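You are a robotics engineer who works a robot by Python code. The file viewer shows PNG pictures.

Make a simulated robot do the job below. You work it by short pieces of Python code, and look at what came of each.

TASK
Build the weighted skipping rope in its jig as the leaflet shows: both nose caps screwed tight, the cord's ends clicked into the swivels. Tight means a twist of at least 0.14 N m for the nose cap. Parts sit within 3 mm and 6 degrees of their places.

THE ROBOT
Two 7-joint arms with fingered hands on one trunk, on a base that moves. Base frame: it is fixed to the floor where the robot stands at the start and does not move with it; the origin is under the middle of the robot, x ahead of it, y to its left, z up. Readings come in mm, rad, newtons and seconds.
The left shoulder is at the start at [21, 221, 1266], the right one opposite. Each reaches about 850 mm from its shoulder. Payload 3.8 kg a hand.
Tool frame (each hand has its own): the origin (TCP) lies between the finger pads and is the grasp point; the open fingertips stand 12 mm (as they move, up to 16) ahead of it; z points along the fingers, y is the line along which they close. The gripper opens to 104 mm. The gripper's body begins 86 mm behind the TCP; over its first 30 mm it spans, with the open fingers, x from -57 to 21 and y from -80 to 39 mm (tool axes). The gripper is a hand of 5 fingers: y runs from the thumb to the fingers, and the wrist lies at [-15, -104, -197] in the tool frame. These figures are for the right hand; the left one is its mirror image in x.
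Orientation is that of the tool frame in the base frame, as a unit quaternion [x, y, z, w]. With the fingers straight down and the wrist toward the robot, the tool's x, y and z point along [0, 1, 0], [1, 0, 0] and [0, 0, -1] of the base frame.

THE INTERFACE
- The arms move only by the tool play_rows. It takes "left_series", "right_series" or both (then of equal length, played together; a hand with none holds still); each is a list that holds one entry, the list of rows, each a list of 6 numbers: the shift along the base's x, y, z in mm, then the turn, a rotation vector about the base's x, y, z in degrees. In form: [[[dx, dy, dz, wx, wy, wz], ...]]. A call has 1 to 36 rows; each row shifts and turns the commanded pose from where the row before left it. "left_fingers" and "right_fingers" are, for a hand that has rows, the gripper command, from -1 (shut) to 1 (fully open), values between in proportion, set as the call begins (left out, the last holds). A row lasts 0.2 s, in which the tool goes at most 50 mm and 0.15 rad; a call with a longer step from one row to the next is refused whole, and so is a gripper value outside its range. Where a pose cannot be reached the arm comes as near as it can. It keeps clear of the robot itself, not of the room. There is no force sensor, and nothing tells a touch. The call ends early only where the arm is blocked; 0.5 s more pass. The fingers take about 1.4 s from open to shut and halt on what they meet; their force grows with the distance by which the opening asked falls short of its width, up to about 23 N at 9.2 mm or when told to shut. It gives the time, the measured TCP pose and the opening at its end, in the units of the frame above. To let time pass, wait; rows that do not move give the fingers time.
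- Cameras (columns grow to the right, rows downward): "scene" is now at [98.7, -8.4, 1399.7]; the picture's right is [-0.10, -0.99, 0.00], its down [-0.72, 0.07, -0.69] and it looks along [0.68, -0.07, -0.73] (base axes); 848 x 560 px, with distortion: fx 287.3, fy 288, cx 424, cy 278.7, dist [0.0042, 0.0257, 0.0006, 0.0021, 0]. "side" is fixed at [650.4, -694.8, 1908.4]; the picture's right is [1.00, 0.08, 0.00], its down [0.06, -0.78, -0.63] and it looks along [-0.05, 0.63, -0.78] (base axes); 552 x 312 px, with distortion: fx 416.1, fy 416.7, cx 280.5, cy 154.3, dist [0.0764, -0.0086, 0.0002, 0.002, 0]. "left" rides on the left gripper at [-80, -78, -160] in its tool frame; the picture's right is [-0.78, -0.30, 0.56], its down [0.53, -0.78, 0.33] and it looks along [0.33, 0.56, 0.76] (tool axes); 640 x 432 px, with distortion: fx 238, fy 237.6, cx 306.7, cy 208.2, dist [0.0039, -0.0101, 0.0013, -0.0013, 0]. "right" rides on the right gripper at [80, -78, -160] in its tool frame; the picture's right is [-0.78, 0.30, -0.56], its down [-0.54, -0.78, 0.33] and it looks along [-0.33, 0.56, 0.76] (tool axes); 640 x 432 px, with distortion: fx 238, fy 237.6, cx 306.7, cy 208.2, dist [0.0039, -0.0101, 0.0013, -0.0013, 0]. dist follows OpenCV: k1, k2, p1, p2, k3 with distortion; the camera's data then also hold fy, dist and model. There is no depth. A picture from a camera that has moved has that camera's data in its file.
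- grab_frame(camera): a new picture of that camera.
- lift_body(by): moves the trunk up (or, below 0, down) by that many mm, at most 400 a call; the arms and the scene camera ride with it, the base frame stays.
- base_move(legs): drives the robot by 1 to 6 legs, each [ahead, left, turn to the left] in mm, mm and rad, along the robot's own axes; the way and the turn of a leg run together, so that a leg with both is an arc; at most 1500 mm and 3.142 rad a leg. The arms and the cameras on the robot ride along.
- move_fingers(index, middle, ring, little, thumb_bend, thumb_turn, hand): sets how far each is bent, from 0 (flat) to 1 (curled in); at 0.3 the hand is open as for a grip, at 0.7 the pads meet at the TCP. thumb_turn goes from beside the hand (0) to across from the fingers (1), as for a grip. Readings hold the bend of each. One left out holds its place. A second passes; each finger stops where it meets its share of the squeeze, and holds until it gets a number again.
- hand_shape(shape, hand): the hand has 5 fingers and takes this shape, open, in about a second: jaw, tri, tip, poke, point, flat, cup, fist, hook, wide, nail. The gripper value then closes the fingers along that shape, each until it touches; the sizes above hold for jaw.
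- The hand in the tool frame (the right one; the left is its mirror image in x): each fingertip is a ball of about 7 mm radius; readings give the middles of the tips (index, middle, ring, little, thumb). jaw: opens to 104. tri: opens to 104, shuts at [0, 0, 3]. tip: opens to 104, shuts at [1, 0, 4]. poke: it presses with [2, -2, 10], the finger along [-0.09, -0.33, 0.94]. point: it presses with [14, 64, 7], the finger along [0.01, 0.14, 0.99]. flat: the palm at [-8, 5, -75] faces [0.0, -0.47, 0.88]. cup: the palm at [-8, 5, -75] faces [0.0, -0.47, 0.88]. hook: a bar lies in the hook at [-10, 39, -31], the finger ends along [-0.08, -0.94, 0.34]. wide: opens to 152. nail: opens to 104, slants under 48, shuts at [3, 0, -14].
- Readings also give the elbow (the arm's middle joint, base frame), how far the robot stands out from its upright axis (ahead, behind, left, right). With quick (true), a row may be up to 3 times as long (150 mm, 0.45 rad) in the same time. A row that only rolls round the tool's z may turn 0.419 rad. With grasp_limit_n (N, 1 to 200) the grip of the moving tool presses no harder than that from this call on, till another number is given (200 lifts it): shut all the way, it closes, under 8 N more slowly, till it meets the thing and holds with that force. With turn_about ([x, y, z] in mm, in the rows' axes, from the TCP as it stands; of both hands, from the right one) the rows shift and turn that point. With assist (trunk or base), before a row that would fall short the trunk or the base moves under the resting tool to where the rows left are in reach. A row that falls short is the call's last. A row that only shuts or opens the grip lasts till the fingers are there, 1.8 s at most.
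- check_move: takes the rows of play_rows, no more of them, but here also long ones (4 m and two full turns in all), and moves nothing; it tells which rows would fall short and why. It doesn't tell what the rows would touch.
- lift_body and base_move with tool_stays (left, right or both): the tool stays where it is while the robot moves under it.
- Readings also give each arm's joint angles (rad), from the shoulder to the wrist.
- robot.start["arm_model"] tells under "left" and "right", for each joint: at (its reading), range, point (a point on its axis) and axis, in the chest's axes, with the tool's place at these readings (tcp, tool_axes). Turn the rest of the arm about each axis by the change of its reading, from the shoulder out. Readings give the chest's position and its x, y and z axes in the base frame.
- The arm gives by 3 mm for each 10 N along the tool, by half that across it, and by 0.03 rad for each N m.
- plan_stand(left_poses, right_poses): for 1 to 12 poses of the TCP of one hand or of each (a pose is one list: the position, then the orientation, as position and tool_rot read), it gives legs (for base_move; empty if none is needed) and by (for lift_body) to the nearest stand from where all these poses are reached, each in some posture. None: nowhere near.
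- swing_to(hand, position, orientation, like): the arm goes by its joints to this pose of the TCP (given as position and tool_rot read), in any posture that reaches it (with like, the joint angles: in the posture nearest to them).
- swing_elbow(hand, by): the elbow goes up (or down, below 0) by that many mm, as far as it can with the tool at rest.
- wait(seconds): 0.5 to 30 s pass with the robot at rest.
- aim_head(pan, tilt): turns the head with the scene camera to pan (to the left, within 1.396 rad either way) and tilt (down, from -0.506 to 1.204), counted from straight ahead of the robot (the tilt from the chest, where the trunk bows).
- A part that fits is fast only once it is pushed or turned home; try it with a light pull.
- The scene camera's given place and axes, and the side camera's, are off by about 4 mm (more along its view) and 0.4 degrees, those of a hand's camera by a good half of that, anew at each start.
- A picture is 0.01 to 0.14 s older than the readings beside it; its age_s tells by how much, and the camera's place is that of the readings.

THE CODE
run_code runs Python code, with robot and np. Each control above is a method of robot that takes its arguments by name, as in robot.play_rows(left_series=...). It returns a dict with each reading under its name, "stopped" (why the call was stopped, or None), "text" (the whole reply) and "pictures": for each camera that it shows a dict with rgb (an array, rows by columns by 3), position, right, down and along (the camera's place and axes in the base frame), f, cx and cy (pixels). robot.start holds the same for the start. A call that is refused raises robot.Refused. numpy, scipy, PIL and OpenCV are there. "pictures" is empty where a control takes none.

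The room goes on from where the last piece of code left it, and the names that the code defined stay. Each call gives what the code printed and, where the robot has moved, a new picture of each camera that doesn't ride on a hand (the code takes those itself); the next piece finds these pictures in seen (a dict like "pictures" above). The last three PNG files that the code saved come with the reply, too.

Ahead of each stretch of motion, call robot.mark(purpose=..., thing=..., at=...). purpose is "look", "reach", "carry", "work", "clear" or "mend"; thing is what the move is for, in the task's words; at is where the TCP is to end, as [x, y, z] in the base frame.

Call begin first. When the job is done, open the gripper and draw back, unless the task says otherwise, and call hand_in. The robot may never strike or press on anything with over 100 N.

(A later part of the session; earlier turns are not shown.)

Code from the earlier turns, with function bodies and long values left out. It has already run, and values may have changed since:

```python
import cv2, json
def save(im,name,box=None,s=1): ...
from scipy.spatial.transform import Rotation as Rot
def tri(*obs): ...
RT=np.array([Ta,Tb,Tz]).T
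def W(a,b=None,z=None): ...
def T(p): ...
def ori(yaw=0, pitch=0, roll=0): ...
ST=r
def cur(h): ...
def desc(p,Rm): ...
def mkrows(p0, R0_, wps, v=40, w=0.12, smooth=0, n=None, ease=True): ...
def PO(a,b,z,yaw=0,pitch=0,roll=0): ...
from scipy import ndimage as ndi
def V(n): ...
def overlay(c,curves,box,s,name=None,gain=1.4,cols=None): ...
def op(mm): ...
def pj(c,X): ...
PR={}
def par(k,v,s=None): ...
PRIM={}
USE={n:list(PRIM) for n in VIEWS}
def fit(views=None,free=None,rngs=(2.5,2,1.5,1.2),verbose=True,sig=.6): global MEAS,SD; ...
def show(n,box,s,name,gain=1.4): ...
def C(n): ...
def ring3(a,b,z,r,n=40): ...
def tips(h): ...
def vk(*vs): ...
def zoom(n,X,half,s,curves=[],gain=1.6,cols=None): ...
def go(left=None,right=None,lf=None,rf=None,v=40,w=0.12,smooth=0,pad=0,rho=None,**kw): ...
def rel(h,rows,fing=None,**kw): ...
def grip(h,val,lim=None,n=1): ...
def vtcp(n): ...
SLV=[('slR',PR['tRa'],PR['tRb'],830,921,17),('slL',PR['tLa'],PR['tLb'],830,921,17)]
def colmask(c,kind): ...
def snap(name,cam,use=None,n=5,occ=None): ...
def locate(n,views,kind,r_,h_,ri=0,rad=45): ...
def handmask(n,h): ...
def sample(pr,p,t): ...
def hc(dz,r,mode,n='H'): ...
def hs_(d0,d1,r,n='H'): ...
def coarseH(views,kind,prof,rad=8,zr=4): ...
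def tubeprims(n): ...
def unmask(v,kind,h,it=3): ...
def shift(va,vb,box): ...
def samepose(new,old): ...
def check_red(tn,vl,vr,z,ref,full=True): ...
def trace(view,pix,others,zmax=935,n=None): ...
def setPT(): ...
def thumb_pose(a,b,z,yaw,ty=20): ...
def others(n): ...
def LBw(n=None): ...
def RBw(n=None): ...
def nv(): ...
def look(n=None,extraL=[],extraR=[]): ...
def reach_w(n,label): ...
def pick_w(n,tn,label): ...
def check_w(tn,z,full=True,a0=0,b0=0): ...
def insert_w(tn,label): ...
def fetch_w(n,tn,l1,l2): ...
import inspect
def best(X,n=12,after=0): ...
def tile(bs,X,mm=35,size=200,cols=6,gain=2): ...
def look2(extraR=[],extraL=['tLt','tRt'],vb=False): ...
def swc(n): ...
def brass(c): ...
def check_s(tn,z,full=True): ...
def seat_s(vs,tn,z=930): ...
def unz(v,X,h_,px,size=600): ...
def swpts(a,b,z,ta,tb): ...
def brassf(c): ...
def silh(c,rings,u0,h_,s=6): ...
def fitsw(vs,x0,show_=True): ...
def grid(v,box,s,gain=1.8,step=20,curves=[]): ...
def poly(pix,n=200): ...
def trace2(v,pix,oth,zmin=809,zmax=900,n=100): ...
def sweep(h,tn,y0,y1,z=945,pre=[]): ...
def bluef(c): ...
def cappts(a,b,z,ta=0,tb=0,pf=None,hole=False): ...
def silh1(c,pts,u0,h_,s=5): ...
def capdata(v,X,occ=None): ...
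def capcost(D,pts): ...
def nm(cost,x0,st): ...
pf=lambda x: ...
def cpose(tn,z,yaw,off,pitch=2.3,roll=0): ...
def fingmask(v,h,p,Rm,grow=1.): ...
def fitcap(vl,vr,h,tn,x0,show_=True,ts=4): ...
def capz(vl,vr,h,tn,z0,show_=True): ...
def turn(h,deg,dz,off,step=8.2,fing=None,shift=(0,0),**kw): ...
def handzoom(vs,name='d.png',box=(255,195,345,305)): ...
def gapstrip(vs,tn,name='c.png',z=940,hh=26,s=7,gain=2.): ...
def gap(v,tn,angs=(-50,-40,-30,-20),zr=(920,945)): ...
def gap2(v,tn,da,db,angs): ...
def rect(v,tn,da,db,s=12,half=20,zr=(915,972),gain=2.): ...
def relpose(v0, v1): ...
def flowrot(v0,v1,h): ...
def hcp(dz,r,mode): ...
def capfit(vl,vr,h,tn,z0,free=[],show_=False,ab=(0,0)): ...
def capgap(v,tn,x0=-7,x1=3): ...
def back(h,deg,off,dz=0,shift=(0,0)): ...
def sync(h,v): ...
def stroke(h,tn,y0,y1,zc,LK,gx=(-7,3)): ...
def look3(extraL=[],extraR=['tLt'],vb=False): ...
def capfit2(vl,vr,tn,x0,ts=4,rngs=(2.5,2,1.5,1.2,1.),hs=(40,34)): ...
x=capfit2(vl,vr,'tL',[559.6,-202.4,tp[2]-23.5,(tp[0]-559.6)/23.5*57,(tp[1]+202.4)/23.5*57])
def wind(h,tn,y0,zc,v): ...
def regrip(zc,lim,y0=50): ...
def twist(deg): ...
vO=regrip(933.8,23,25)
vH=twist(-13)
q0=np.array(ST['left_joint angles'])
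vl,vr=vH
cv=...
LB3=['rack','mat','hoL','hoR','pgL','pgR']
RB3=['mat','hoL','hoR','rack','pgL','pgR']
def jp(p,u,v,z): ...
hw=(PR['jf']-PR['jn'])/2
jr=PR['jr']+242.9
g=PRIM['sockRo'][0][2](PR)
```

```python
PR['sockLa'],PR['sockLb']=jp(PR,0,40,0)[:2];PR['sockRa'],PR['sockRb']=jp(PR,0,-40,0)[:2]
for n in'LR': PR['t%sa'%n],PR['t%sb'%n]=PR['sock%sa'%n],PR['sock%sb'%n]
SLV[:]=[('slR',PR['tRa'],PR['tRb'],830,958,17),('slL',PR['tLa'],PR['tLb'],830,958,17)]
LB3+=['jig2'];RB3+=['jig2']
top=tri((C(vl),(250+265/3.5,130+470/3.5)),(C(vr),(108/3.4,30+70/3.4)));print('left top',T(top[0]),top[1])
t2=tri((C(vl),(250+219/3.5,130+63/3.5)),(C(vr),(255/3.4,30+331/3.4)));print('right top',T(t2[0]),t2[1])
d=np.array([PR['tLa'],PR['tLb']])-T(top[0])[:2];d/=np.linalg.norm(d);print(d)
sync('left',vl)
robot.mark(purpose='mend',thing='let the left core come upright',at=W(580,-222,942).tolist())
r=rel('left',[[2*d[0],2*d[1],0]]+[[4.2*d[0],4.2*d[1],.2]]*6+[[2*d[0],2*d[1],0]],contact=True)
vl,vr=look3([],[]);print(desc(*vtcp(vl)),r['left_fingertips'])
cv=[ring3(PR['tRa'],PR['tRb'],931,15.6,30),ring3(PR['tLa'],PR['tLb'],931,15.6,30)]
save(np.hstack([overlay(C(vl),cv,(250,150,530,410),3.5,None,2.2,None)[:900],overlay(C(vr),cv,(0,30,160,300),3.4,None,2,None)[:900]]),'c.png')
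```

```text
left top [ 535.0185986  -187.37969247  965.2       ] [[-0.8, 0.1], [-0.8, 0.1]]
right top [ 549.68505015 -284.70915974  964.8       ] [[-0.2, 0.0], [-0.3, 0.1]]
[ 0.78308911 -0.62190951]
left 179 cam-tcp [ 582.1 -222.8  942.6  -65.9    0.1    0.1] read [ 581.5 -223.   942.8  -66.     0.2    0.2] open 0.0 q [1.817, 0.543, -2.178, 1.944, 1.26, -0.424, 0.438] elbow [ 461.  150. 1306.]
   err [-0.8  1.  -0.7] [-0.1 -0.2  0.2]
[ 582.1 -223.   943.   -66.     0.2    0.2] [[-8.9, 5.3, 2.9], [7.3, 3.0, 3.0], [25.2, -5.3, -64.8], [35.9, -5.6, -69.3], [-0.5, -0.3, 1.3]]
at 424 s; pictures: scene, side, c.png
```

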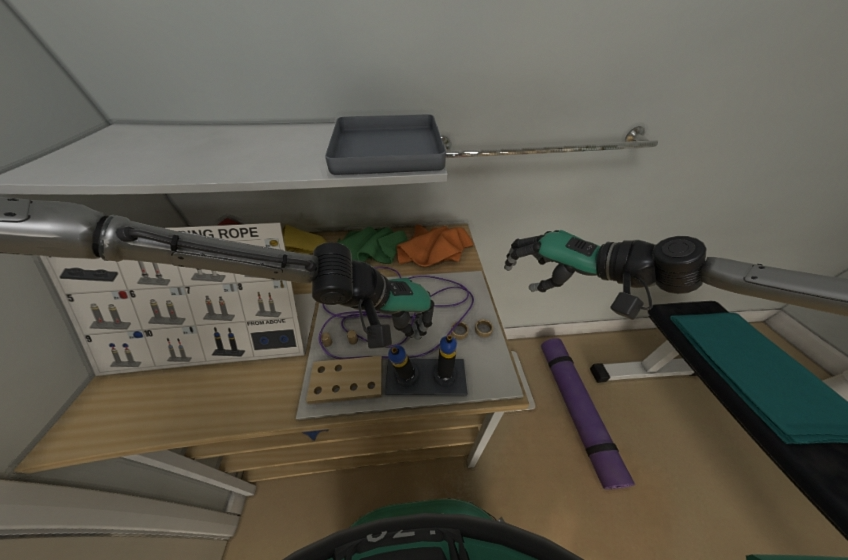

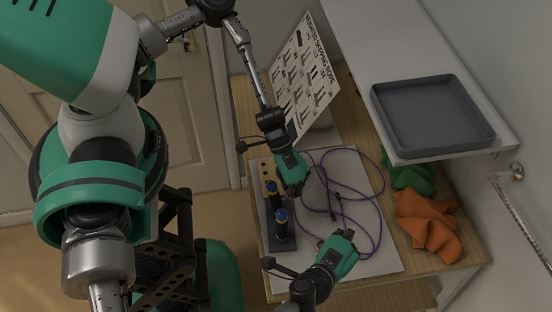

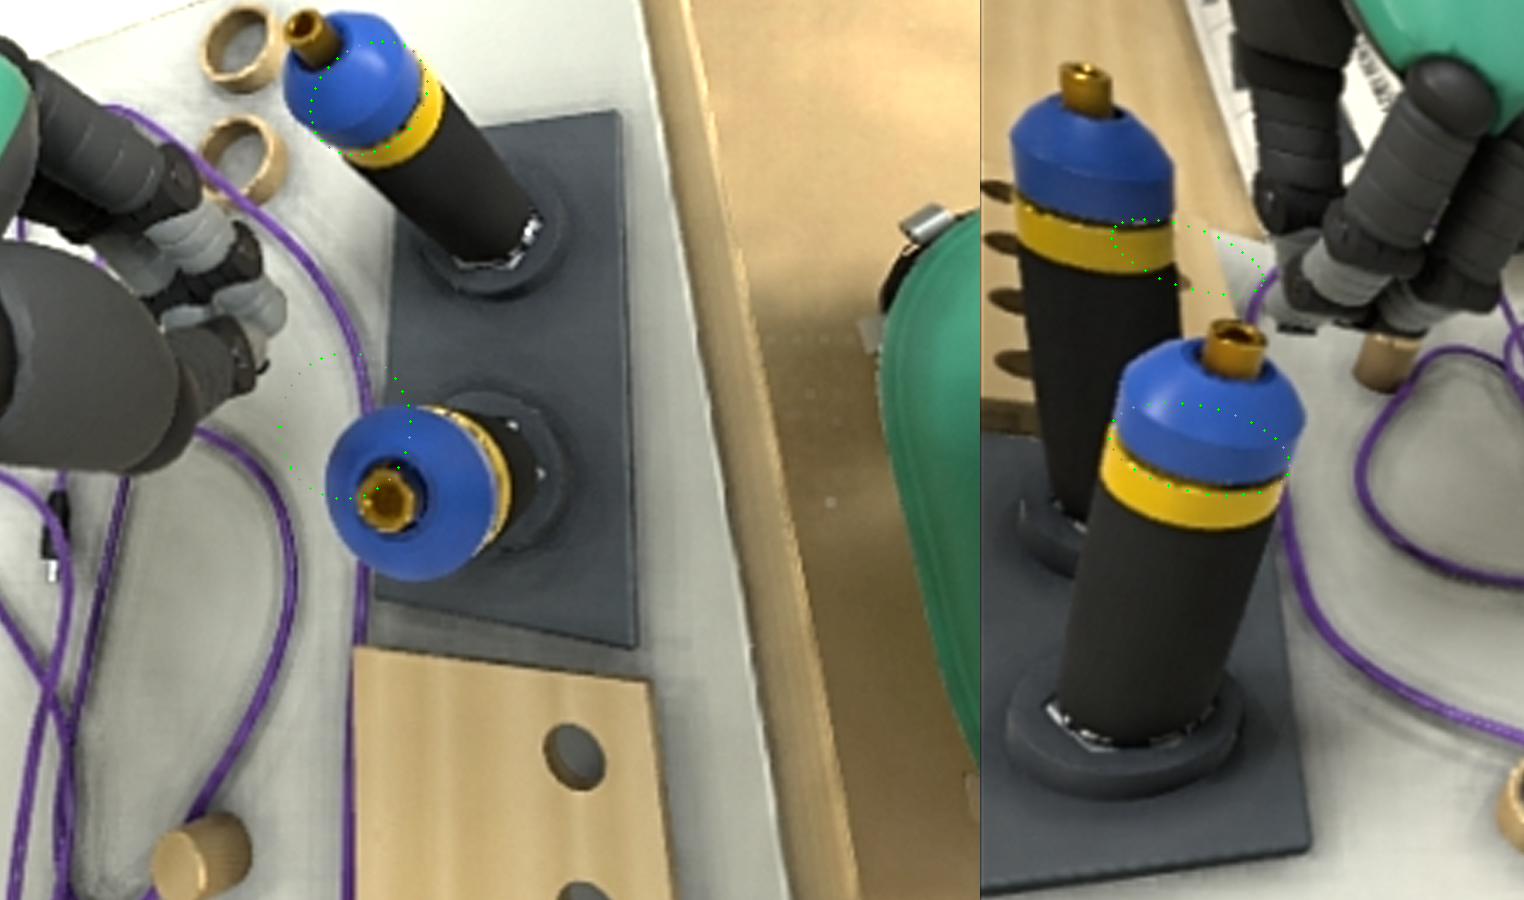

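```python
def refjig(vs):
    fit(list(vs),free=vk(*vs)+['Ja','Jb','Jt'],rngs=(2.5,2,1.5,1.2))
    PR['sockLa'],PR['sockLb']=jp(PR,0,40,0)[:2];PR['sockRa'],PR['sockRb']=jp(PR,0,-40,0)[:2]
    for n in'LR': PR['t%sa'%n],PR['t%sb'%n]=PR['sock%sa'%n],PR['sock%sb'%n]
    SLV[:]=[('slR',PR['tRa'],PR['tRb'],830,958,17),('slL',PR['tLa'],PR['tLb'],830,958,17)]
refjig((vl,vr))
top=tri((C(vl),(250+387/3.5,150+498/3.5)),(C(vr),(105/3.4,30+71/3.4)));tp=T(top[0]);print(tp,top[1])
ax=tp-[PR['tLa'],PR['tLb'],826];ax/=np.linalg.norm(ax);Xc=tp-ax*31.8;yw=np.degrees(np.arctan2(-ax[1],-ax[0]));pt=np.degrees(np.arccos(ax[2]));print(Xc,yw,pt)
Rg=ori(yw,pt);tg=(W(Xc)-Rg@np.array([0,-1.5,9.5]),Rg);ax=-Rg[:,2]
robot.mark(purpose='mend',thing='straighten the left core',at=tg[0].tolist())
sync('left',vl)
r=go(left=[PO(585,-222,975,-62,1),PO(562,-205,993,-48,7),(tg[0]+ax*46,Rg),(tg[0]+ax*20,Rg),tg],lf=op(48),v=16,w=.12,contact=True)
vl,vr=look3([],[]);p,Rm=vtcp(vl);print(desc(p,Rm),Rm.T@(W(Xc)-p),r['left_fingertips'])
ta,tb=-pt*np.cos(np.radians(yw)),-pt*np.sin(np.radians(yw))
cv=[W(q) for i,q in enumerate(cappts(*Xc,ta,tb,hole=True)) if i in(0,1,4)]
save(np.hstack([zoom(v,W(Xc+[0,0,10]),50,6,cv,2) for v in(vl,vr)]),'c.png')
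```

```text
L169 139 mad 0.18 [-0.01 -0.25 -0.4  -0.09  0.06 -0.09]
R169 157 mad 0.18 [-0.    0.35 -0.84 -0.08 -0.12 -0.05]
Ja 553.6(0.2), Jb -245.6(0.3), Jt -5.8(0.3)
[ 534.22556521 -187.98887063  965.3       ] [[-1.0, 0.0], [-0.9, -0.0]]
[ 539.4675245  -191.96211784  934.18770067] -37.161030989750174 11.937395448145127
left 180 cam-tcp [ 540.4 -190.1  943.7  -37.2   11.9    0.2] read [ 539.7 -190.3  944.   -37.2   11.9    0.2] open 46.4 q [1.492, 0.826, -2.011, 2.337, 0.237, -0.909, 1.4] elbow [ 416.  214. 1226.]
   err [ 1.3  1.6 -0.1] [ 0.2 -0.1  0. ]
[ 539.4 -190.5  944.3  -37.1   11.8    0.2] [-1.13788864 -1.1285331  10.06116712] [[-9.1, 30.9, 3.7], [8.3, 30.8, 3.6], [25.3, -6.7, -56.7], [36.6, -7.8, -61.9], [0.6, -32.0, 2.8]]
at 426 s; pictures: scene, side, c.png
```

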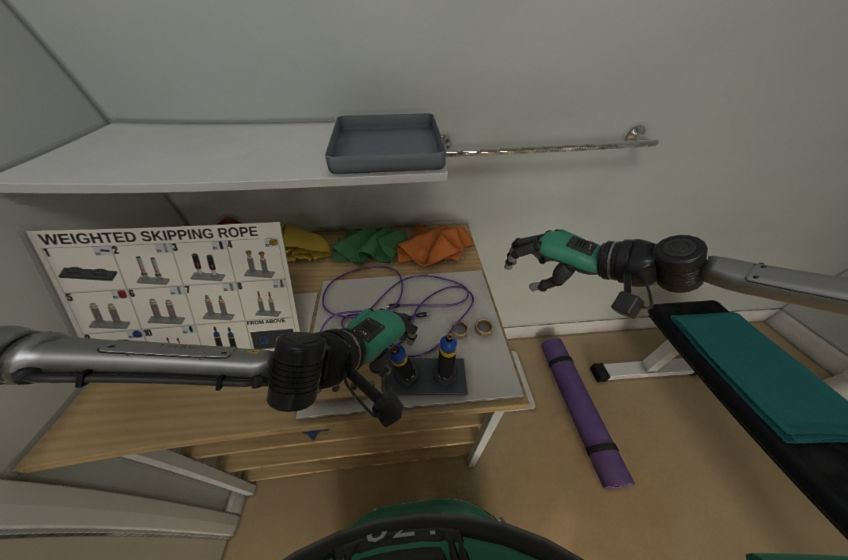

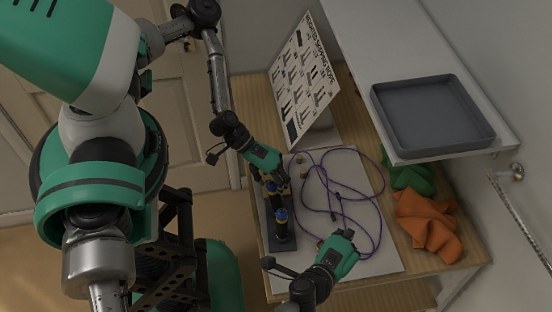

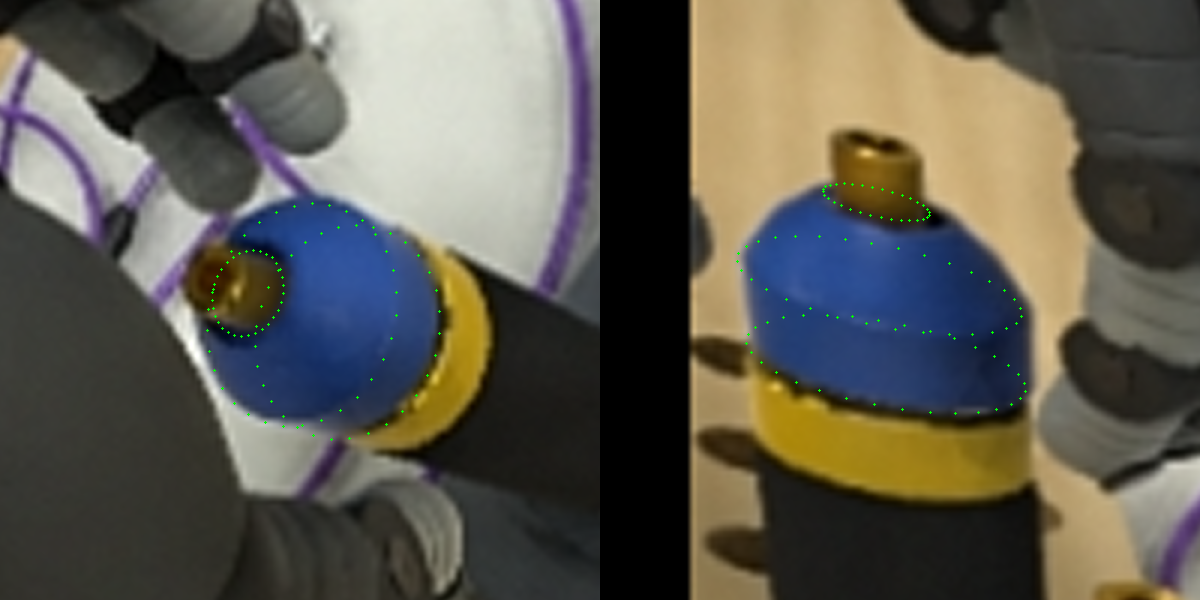

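```python
sync('left',vl)
r=rel('left',[[.2,-1.4,0]]+[[0,0,0]]*4,-1,contact=True,grasp_limit_n=10);print(r['left_fingertips'])
assert 17<r['left_opening']<30
vl,vr=look3([],[]);sync('left',vl);p,Rm=vtcp(vl);o_=Rm.T@(W(Xc+[.3,-.4,0])-p);print(o_);o_=np.array([0,-1.5,o_[2]])
Xe=np.array([PR['tLa']+.5,PR['tLb']-.4,933.]);Xm=(Xe+Xc)/2+[0,0,1]
wp=[(W(Xm)-ori(yw,pt/2)@o_,ori(yw,pt/2)),(W(Xe)-ori(yw,0)@o_,ori(yw,0))]
r=go(left=wp,v=4,w=.04,contact=True,rho=1);print(r['left_fingertips'])
vl,vr=look3([],[]);print(desc(*vtcp(vl)));capgap(vr,'tL',-8,0);a_=rect(vr,'tL',0,0,10,22,(905,972))
x=capfit(vl,vr,'left','tL',933.6)
if np.hypot(x[0]-PR['tLa'],x[1]-PR['tLb'])<4:
    robot.mark(purpose='clear',thing='left nose cap',at=W(PR['tLa'],PR['tLb'],990).tolist())
    r=grip('left',op(46));vl,vr=look3([],[]);refjig((vl,vr));capgap(vr,'tL',-8,0)
cv=[ring3(PR['tRa'],PR['tRb'],931,15.6,30),ring3(PR['tLa'],PR['tLb'],931,15.6,30)]
save(np.hstack([overlay(C(vl),cv,(250,110,530,370),3.5,None,2.2,None)[:900],overlay(C(vr),cv,(0,30,160,300),3.4,None,2,None)[:900]]),'c.png')
save(np.hstack([a_,rect(vr,'tL',0,0,10,22,(905,972)),rect(vr,'tR',0,0,10,22,(905,972))]),'d.png')
```

```text
left 181 cam-tcp [ 541.  -191.9  943.5  -37.1   11.8    0.3] read [ 539.8 -191.8  942.9  -37.2   11.9    0.2] open 23.7 q [1.491, 0.82, -2.009, 2.332, 0.239, -0.909, 1.401] elbow [ 418.  216. 1229.]
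   err [ 1.4 -0.  -0.8] [ 0.3 -0.1  0.1]
[[-9.6, 16.9, 3.9], [9.2, 17.0, 3.5], [25.3, -6.7, -56.7], [36.8, -8.2, -62.8], [-0.1, -22.8, 2.9]]
[-0.46781355 -2.64695199  9.44687419]
left 182 cam-tcp [ 558.  -207.4  942.4  -37.3    0.2    0.2] read [ 557.7 -206.8  942.9  -37.4    0.3    0.1] open 22.6 q [1.635, 0.644, -2.0, 2.169, 0.686, -0.902, 1.248] elbow [ 452.  173. 1257.]
   err [-1.   0.1 -0.6] [ 0.1 -0.3 -0.1]
[[-9.3, 16.9, 3.0], [9.2, 17.0, 3.5], [25.0, -4.5, -66.1], [36.8, -5.6, -71.0], [0.0, -21.1, 2.6]]
[ 557.9 -207.9  942.9  -37.3    0.3    0.2]
R172 ring bottom 918.95 cap bottom 933.35 diff 14.40
Traceback (most recent call last):
  File "code164", line 9, in <module>
    x=capfit(vl,vr,'left','tL',933.6)
  File "code131", line 14, in capfit
    print(vl,'cap OFF %.2f %.2f z %.2f (%.2f)'%(x[0]-PR[tn+'a'],x[1]-PR[tn+'b'],x[2],SD['Hz']))
                                                                                     ~~^^^^^^
KeyError: 'Hz'
at 431 s; pictures: scene, side
```

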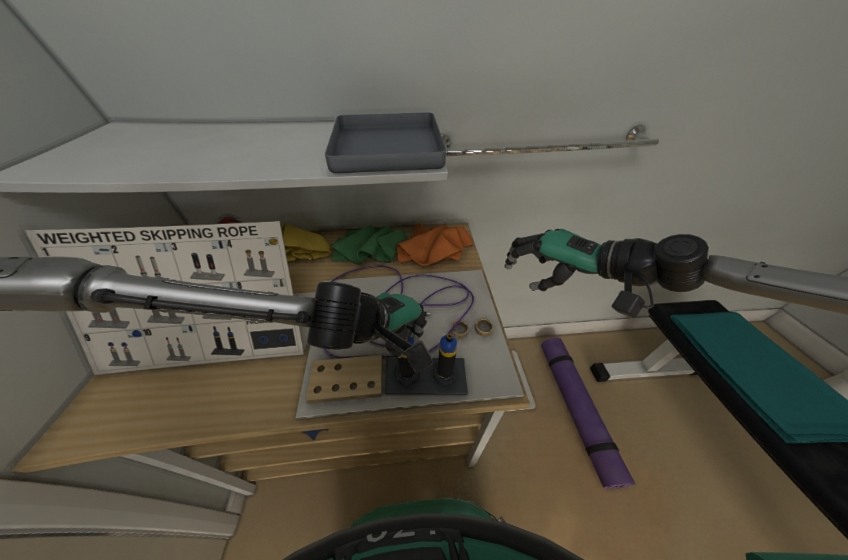

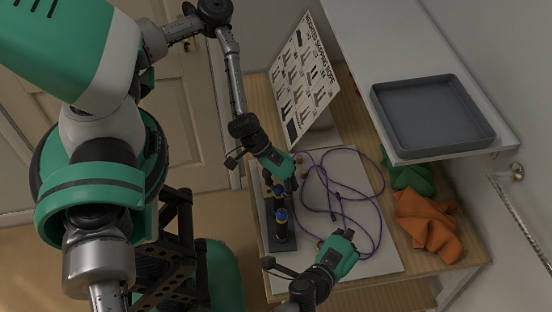

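```python
SLV[:]=[('slR',PR['tRa'],PR['tRb'],830,931,17),('slL',PR['tLa'],PR['tLb'],830,931,17)]
exec(inspect.getsource(refjig).replace('958','931'))
robot.mark(purpose='clear',thing='left nose cap',at=W(PR['tLa'],PR['tLb'],990).tolist())
r=grip('left',op(46));vl,vr=look3([],[]);refjig((vl,vr));capgap(vr,'tL',-8,0)
cv=[ring3(PR['tRa'],PR['tRb'],931,15.6,30),ring3(PR['tLa'],PR['tLb'],931,15.6,30)]
save(np.hstack([overlay(C(vl),cv,(250,110,530,370),3.5,None,2.2,None)[:900],overlay(C(vr),cv,(0,30,160,300),3.4,None,2,None)[:900]]),'c.png')
save(np.hstack([a_,rect(vr,'tL',0,0,10,22,(905,972)),rect(vr,'tR',0,0,10,22,(905,972))]),'d.png')
bA=best([750,-192,813],8,after=150);bB=best([712,-242,813],8,after=150);print(bA,bB)
save(np.vstack([tile(bA[:4],[750,-192,813],40,300,4),tile(bB[:4],[712,-242,813],40,300,4)]),'e.png')
```

```text
left 183 cam-tcp [ 557.6 -207.9  941.   -37.4    0.2    0.1] read [ 557.8 -208.1  943.5  -37.4    0.2    0.1] open 45.1 q [1.634, 0.644, -2.002, 2.169, 0.684, -0.901, 1.248] elbow [ 449.  174. 1260.]
   err [-1.3 -0.3 -2. ] [-0.1 -0.2 -0.2]
[[-9.0, 29.9, 3.8], [9.6, 29.8, 4.3], [24.3, -6.6, -56.2], [37.4, -7.8, -61.4], [-0.1, -30.9, 2.9]]
L173 232 mad 0.12 [-0.15 -0.12 -0.56  0.05  0.11  0.01]
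R173 167 mad 0.24 [-0.14  0.24 -0.82 -0.1  -0.11 -0.06]
Ja 553.5(0.2), Jb -245.3(0.3), Jt -5.9(0.3)
R173 ring bottom 920.05 cap bottom 934.50 diff 14.45
[(224, 'R101', 60), (224, 'R98', 60), (286, 'R112', 53), (286, 'R113', 53), (301, 'R96', 47), (317, 'L135', 53), (317, 'L149', 53), (319, 'L138', 53)] [(128, 'R83', 76), (213, 'L125', 40), (234, 'L124', 44), (250, 'R95', 66), (258, 'R101', 63), (258, 'R98', 63), (266, 'R102', 55), (267, 'R103', 55)]
at 432 s; pictures: scene, side, c.png, d.png, e.png
```

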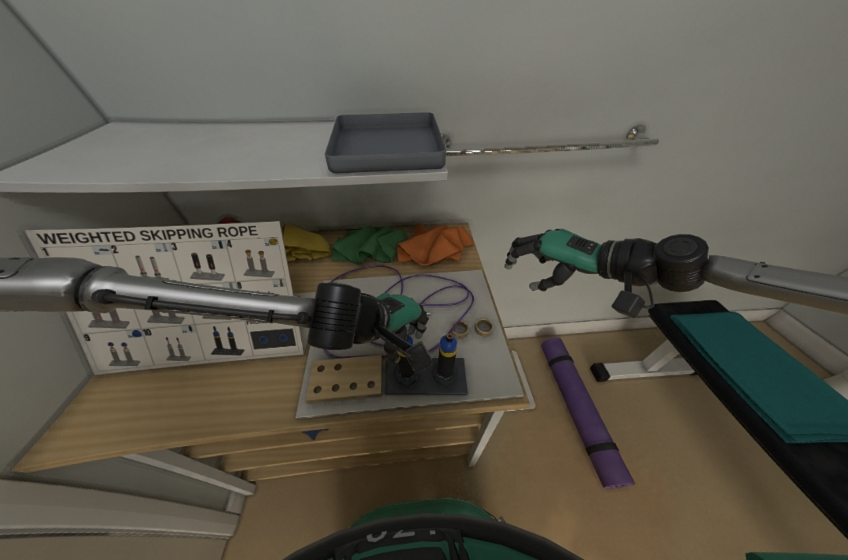

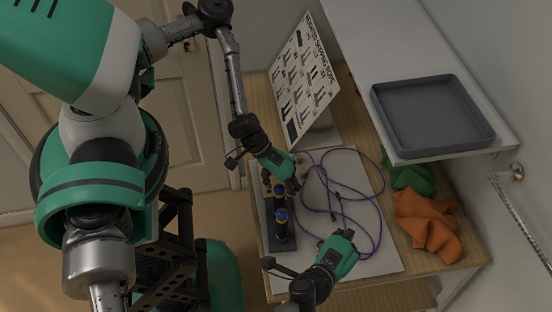

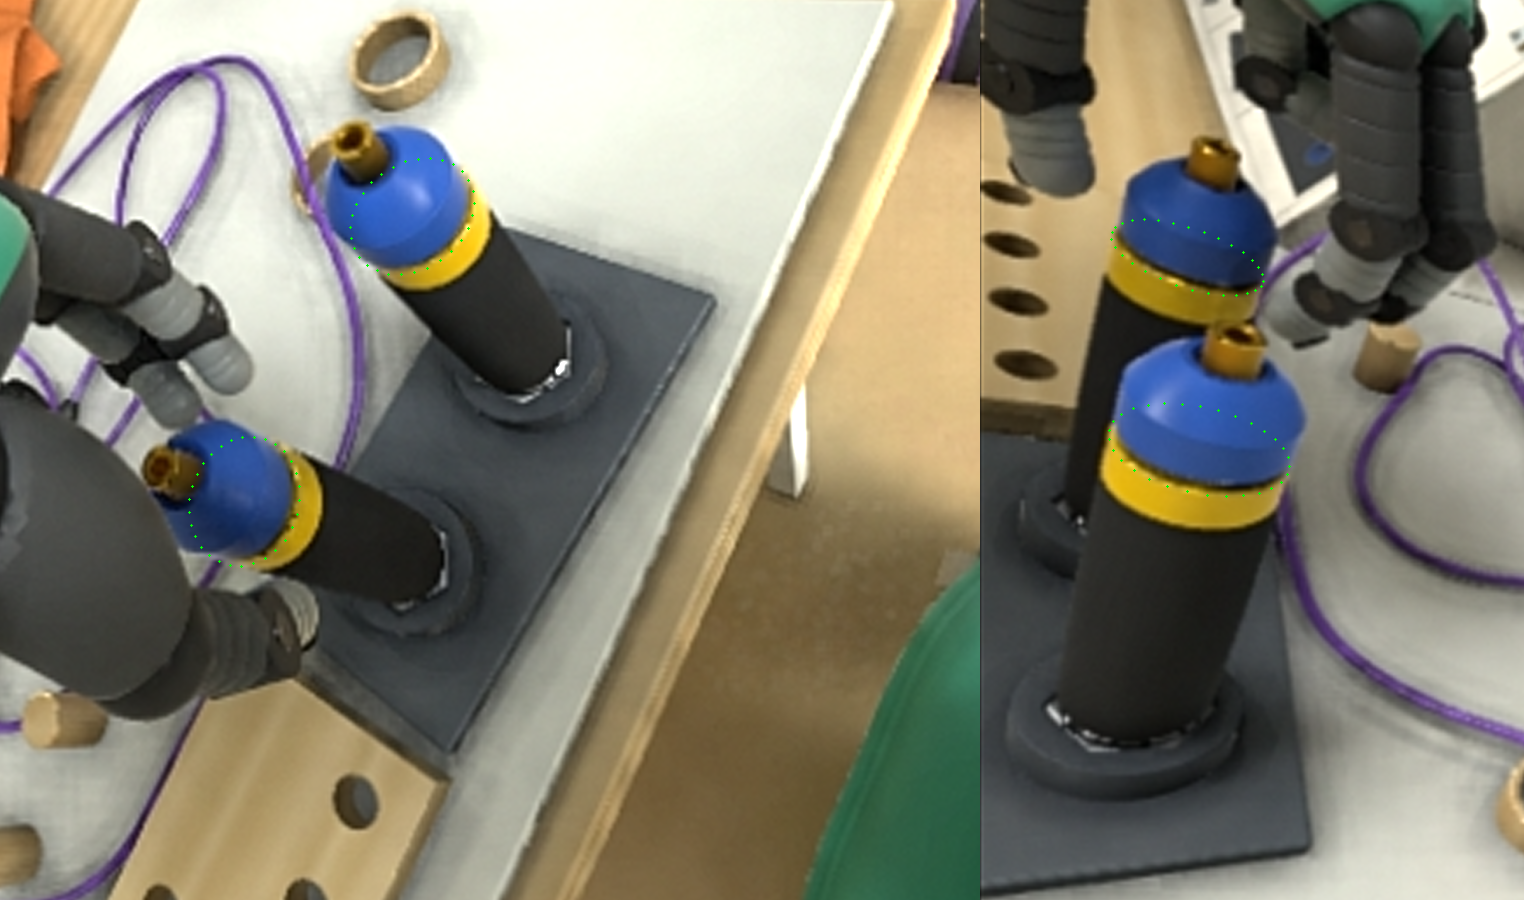

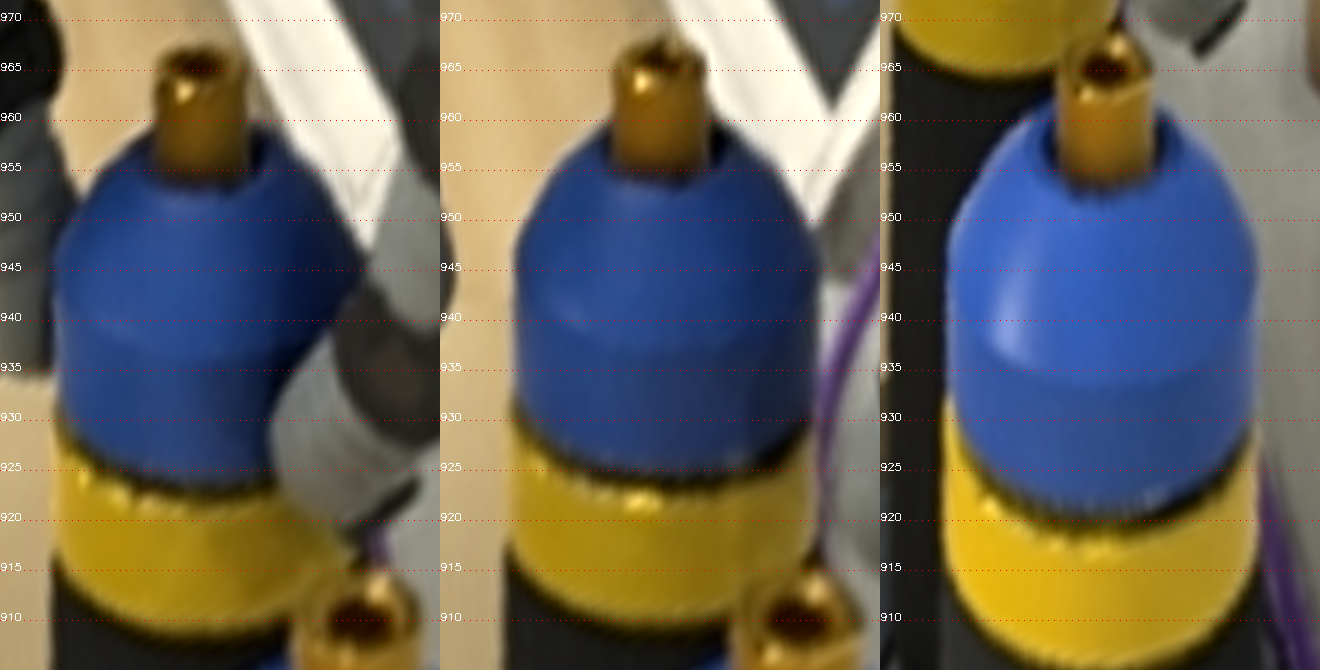

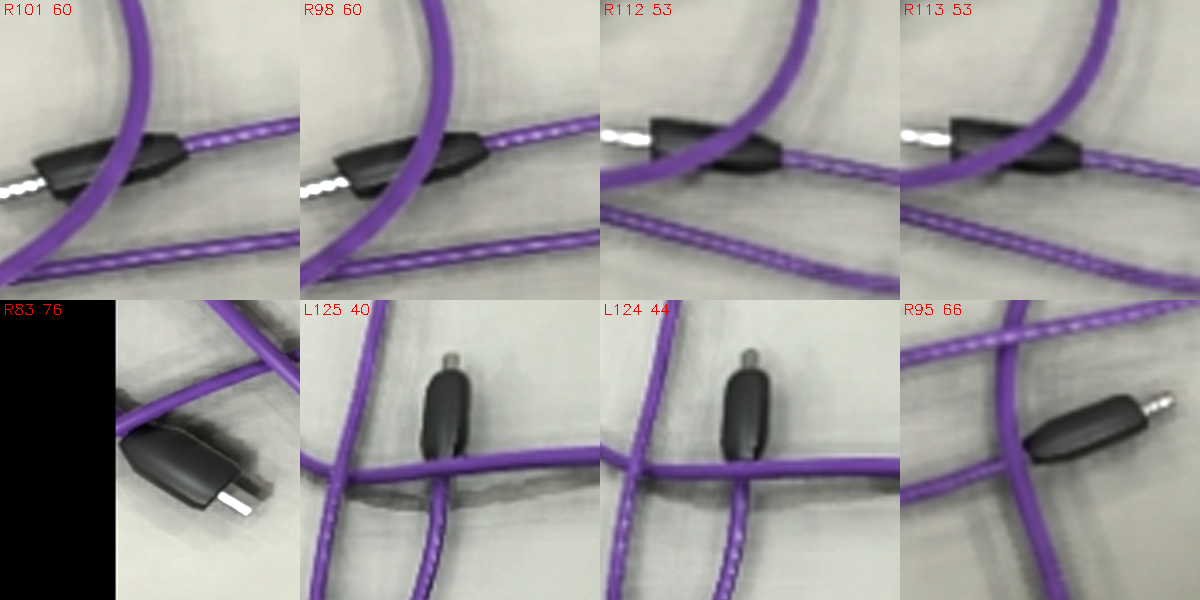

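```python
def plugrings(P,prof=None,n=20):
    # P: front-face centre a,b,z; yaw, elevation of the pin direction
    prof=prof or PLF;yw,el=np.radians(P[3:5]);d=np.array([np.cos(yw)*np.cos(el),np.sin(yw)*np.cos(el),np.sin(el)]);return ringsd(np.array(P[:3]),d,prof,n)
def ringsd(X,d,prof,n=20):
    u=np.cross(d,[0,0,1.] if abs(d[2])<.9 else [1.,0,0]);u/=np.linalg.norm(u);v=np.cross(d,u);t=np.linspace(0,2*np.pi,n,endpoint=False)
    return [X+d*s+r*(np.cos(t)[:,None]*u+np.sin(t)[:,None]*v) for s,r in prof]
PLF=[(0,6.3),(-25,6.3),(-36,3.5),(0,2),(11,2)]
def darkf(c,u0,h_):
    a=np.pad(c['rgb'].astype(float),((200,200),(200,200),(0,0)),mode='edge')[u0[1]-h_+200:u0[1]+h_+200,u0[0]-h_+200:u0[0]+h_+200];g=a.mean(2);bg=np.percentile(g,70)
    pu=ndi.binary_dilation((a[...,0]>a[...,1]*1.15)&(a[...,2]>a[...,1]*1.3)&(a[...,2]>25),iterations=1)
    H_,W_=c['rgb'].shape[:2];yy,xx=np.mgrid[u0[1]-h_:u0[1]+h_,u0[0]-h_:u0[0]+h_];ins=(xx>=0)&(xx<W_)&(yy>=0)&(yy<H_)
    return np.clip((bg*.8-g)/(bg*.62),0,1),(~pu)*ins
def plugdata(v,X):
    c=C(v);X=W(X);u0=pj(c,X[None])[0].round().astype(int);z=(X-c['position'])@c['along'];h_=int(32*238/z*np.linalg.norm(X-c['position'])/z);f,w=darkf(c,u0,h_);return c,u0,h_,f,w
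vsB=['R83','R89','R90','L124','R95','R98'];vsA=['L124','L125','R98','R95','R112']
DB=[plugdata(v,[712,-242,814]) for v in vsB];DA=[plugdata(v,[750,-192,814]) for v in vsA]
pf=lambda x:[(0,x[10]),(-x[11],x[10]),(-x[12],x[13])]
x=nm(lambda x:capcost(DB,plugrings(x[:5],pf(x)))+capcost(DA,plugrings(x[5:10],pf(x))),[711,-262,814.5,-95,0,750,-172,814.5,88,0,6.3,25,36,3.5],[1,2,1,3,3,1,2,1,3,3,.5,2,2,.5]);print(x.round(1))
PB,PA=x[:5],x[5:10];PLF=pf(x)+[(0,2),(11,2)]
ims=[]
for vs,P_ in((vsB,PB),(vsA+['R173'],PA)):
    for v in vs:
        X=W(plugrings(P_,[(-12,0)])[0][0]);z=(X-C(v)['position'])@C(v)['along'];h_=int(36*238/z)
        ims.append(cv2.resize(np.ascontiguousarray(zoom(v,X,h_,165/h_,[W(q) for q in plugrings(P_)],2)),(330,330)))
save(np.vstack([np.hstack(ims[i:i+4]) for i in(0,4,8)]),'c.png')
```

```text
[ 713.9 -262.4  814.   -89.9    8.1  746.3 -171.   814.2   96.7    2.1    7.2   20.6   33.9    1.5]
at 432 s; pictures: c.png
```

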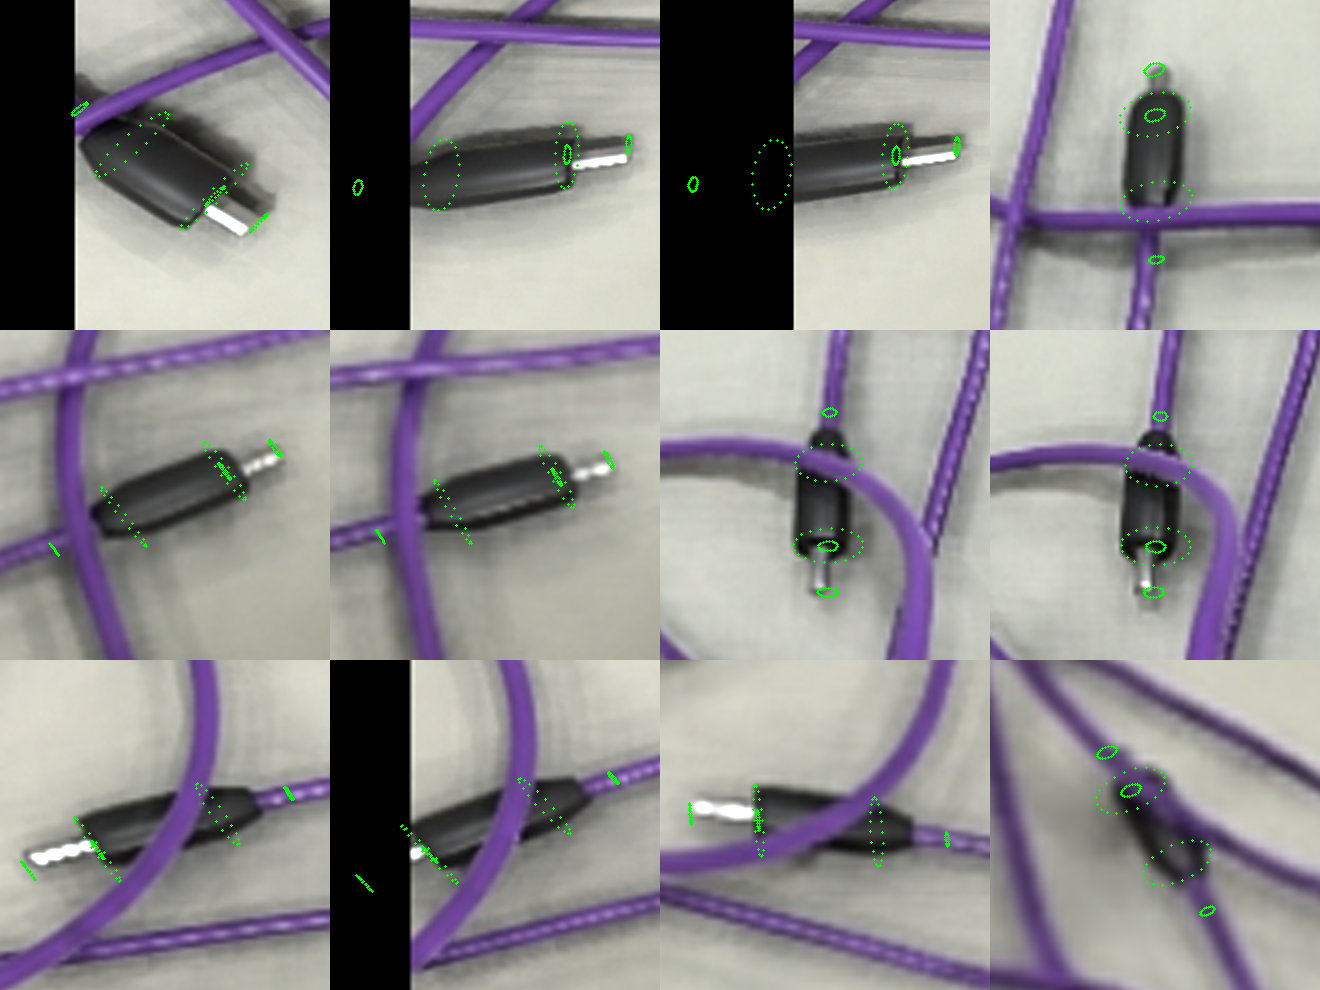

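```python
exec(inspect.getsource(darkf).replace("np.clip((bg*.8-g)/(bg*.62),0,1)","np.clip((bg*.72-g)/(bg*.42),0,1)"))
vsB=['L124','L125','R95','R98','R101','R102'];vsA=['L124','L125','R98','R95','R112','R101']
DB=[plugdata(v,[712,-246,814]) for v in vsB];DA=[plugdata(v,[748,-186,814]) for v in vsA]
x=nm(lambda x:capcost(DB,plugrings(x[:5],pf(x)))+capcost(DA,plugrings(x[5:10],pf(x)))+20*((x[4]/3)**2+(x[9]/3)**2),[712,-262,813.7,-95,0,747.5,-171,813.7,95,0,5.5,20,28,3.3],[1,1,1,3,2,1,1,1,3,2,.4,1,1,.4]);print(x.round(1))
PB,PA=x[:5],x[5:10];PLF=pf(x)+[(0,1.9),(10,1.9)]
ims=[]
for vs,P_ in((['R83','R89']+vsB[:4],PB),(vsA[:5]+['R173'],PA)):
    for v in vs:
        X=W(plugrings(P_,[(-9,0)])[0][0]);z=(X-C(v)['position'])@C(v)['along'];h_=int(30*238/z)
        ims.append(cv2.resize(np.ascontiguousarray(zoom(v,X,h_,165/h_,[W(q) for q in plugrings(P_)],2.3)),(330,330)))
save(np.vstack([np.hstack(ims[i:i+4]) for i in(0,4,8)]),'c.png')
```

```text
[ 712.9 -262.5  814.6  -90.5   -0.5  747.8 -170.7  814.2   93.    -0.1    6.    19.4   27.8    3.5]
at 432 s; pictures: c.png
```

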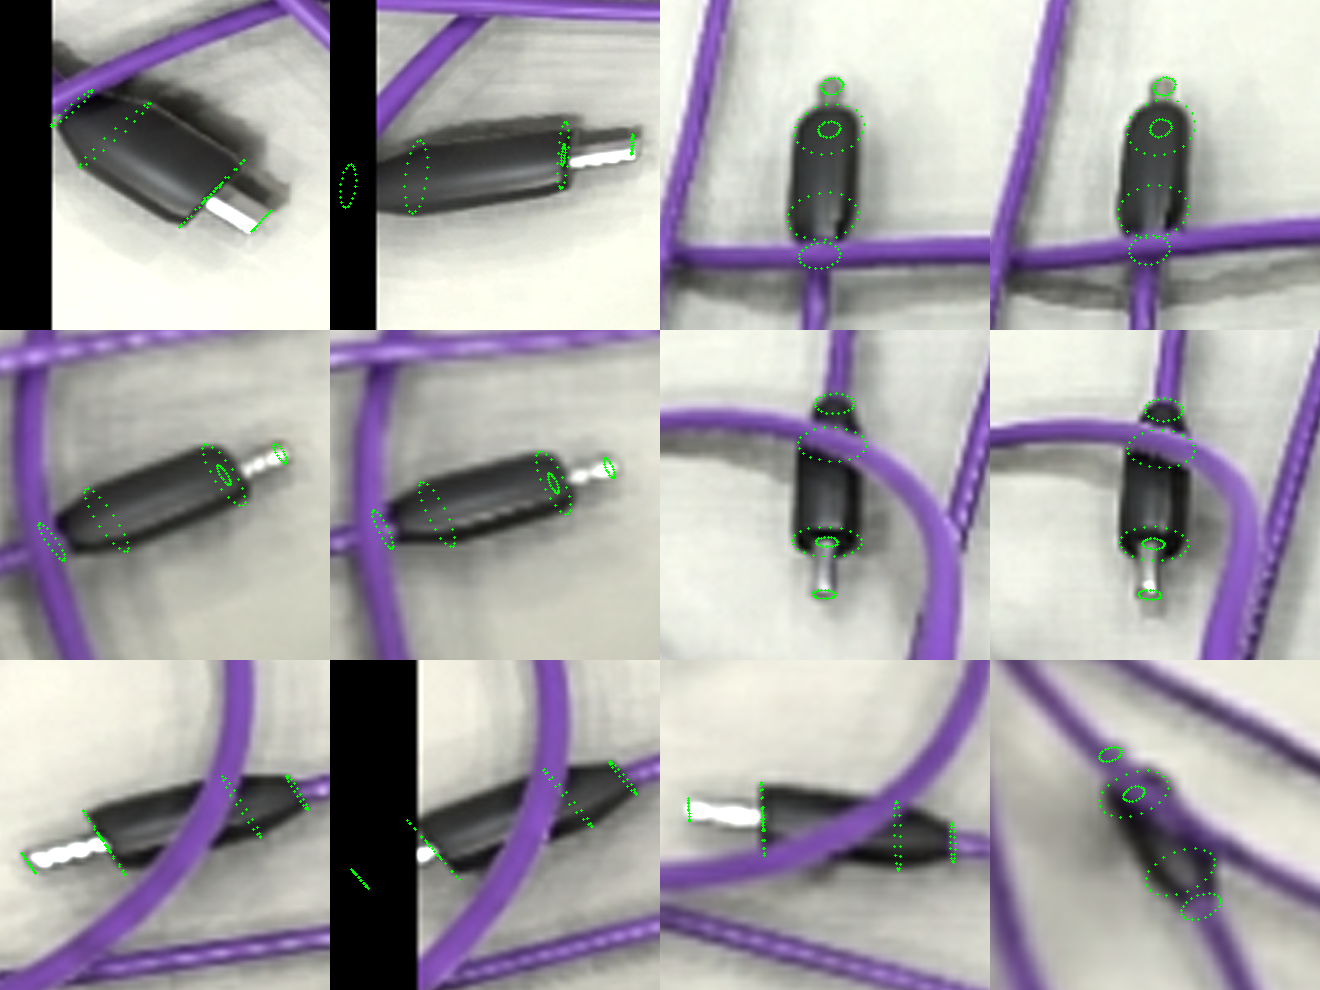

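```python
vl,vr=look3([],[]);print(desc(*vtcp(vl)),desc(*vtcp(vr)),ST['left_opening'],ST['right_opening'])
PLF=[(0,5.9),(-19.4,5.9),(-27.8,3.5),(0,1.9),(10,1.9)]
def Rins(h,phi):
    f=np.radians(phi);z=np.array([np.cos(f),np.sin(f),0]);x=np.array([0,0,1. if h=='left' else -1.]);return RT@np.c_[x,np.cross(z,x),z]
def handsph(h):
    s=1 if h=='right' else -1;S=[]
    for u in np.linspace(0,1,5): S.append((np.array([80*s,-78,-160])*(1-u)+np.array([10*s,-95,-185])*u,30*(1-u)+18*u))
    S+=[(np.array([-15*s,-104,-197]),58),(np.array([-15*s,-75,-150]),42)]
    for x in(8,-15,-40):
        S+=[(np.array([x*s,-35,-112]),26),(np.array([x*s,0,-92]),22),(np.array([x*s,30,-72]),17),(np.array([x*s,38,-45]),13)]
    S+=[(np.array([0,-38,-58]),24),(np.array([0,-20,-25]),12),(np.array([9*s,28,-8]),11),(np.array([-9*s,28,-8]),11)]
    return S
def clear(h,start,wps,tops={'tL':966,'tR':966},v=8,w=.04):
    rows=mkrows(*start,wps,v,w,ease=False);p,Rm=start;p=p.copy();worst=(1e9,)
    for i,r_ in enumerate(rows):
        p=p+r_[:3];Rm=Rot.from_rotvec(np.radians(r_[3:])).as_matrix()@Rm
        for k,(c,rr) in enumerate(handsph(h)):
            X=T(p+Rm@c)
            for tn,top in tops.items():
                rad=np.hypot(X[0]-PR[tn+'a'],X[1]-PR[tn+'b']);d=min(np.hypot(max(rad-16,0),max(X[2]-950,0)),np.hypot(max(rad-6,0),max(X[2]-top,0)))-rr
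                if d<worst[0]: worst=(round(d,1),tn,'sphere',k,'at %.2f'%(i/len(rows)),X.round(0))
    return worst
def slerp(R0,R1,t): return Rot.from_rotvec(t*Rot.from_matrix(R1@R0.T).as_rotvec()).as_matrix()@R0
Rp=ori(PB[3]+90,2.5);gB=plugrings(PB,[(-12.5,0)])[0][0];pick=(W(gB[0],gB[1],820)-Rp@np.array([0,-1.5,0]),Rp)
Ri=Rins('left',-35);hov=(W(PR['tLa'],PR['tLb'],993.5)-Ri@np.array([0,-1.5,6]),Ri)
print(np.degrees(Rot.from_matrix(Ri@Rp.T).magnitude()),desc(*pick)[:3],T(hov[0]))
go_in=[PO(559,-208,992,-35),PO(620,-232,985,-18,1),PO(700,-258,895,-3,2),(W(713.5,-262,852),Rp)]
carry=[(W(712,-262,842),Rp),(W(702,-282,895),slerp(Rp,Ri,.1)),(W(650,-262,985),slerp(Rp,Ri,.45)),(W(580,-222,1020),slerp(Rp,Ri,.8)),(W(540,-208,1010),Ri),(hov[0]+[0,0,6],Ri),hov]
print('in',clear('left',cur('left'),go_in[:1]),clear('left',go_in[0],go_in[1:]+[pick]));print('carry',clear('left',pick,carry))
RW2=PO(665,-510,1003,44,27);RO=PO(673,-368,908,44,27)
rows=mkrows(*cur('left'),go_in+[pick],120,.4)+mkrows(*pick,carry,60,.2)
print(len(rows),robot.check_move(left_series=[rows])['text'][:600])
print(clear('right',cur('right'),[RW2,RO]),T(RO[0]+RO[1]@np.array([80,-78,-160])))
```

```text
[ 557.6 -207.6  941.7  -37.3    0.3    0.2] [ 650.3 -442.6 1003.6   44.2   27.2   -0.1] 45.1 46.2
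139.8971384644977 [ 714.5 -250.   820.1] [ 551.86553031 -203.29777978  993.5       ]
in (np.float64(2.5), 'tL', 'sphere', 20, 'at 0.00', array([ 542., -196.,  973.])) (np.float64(7.9), 'tL', 'sphere', 5, 'at 0.97', array([ 602., -234., 1012.]))
carry (np.float64(13.9), 'tL', 'sphere', 5, 'at 0.00', array([ 601., -238., 1019.]))
19 every row is in reach
left fingertips at the last pose, as now bent (base frame): [[580.0, -76.0, 986.0], [581.0, -77.0, 1004.0], [536.0, -22.0, 1020.0], [530.0, -19.0, 1032.0], [599.0, -18.0, 995.0]]
(np.float64(100.2), 'tR', 'sphere', 0, 'at 0.97', array([ 515., -409., 1015.])) [ 515.18253719 -409.18946503 1015.14978489]
at 432 s; pictures: scene, side
```

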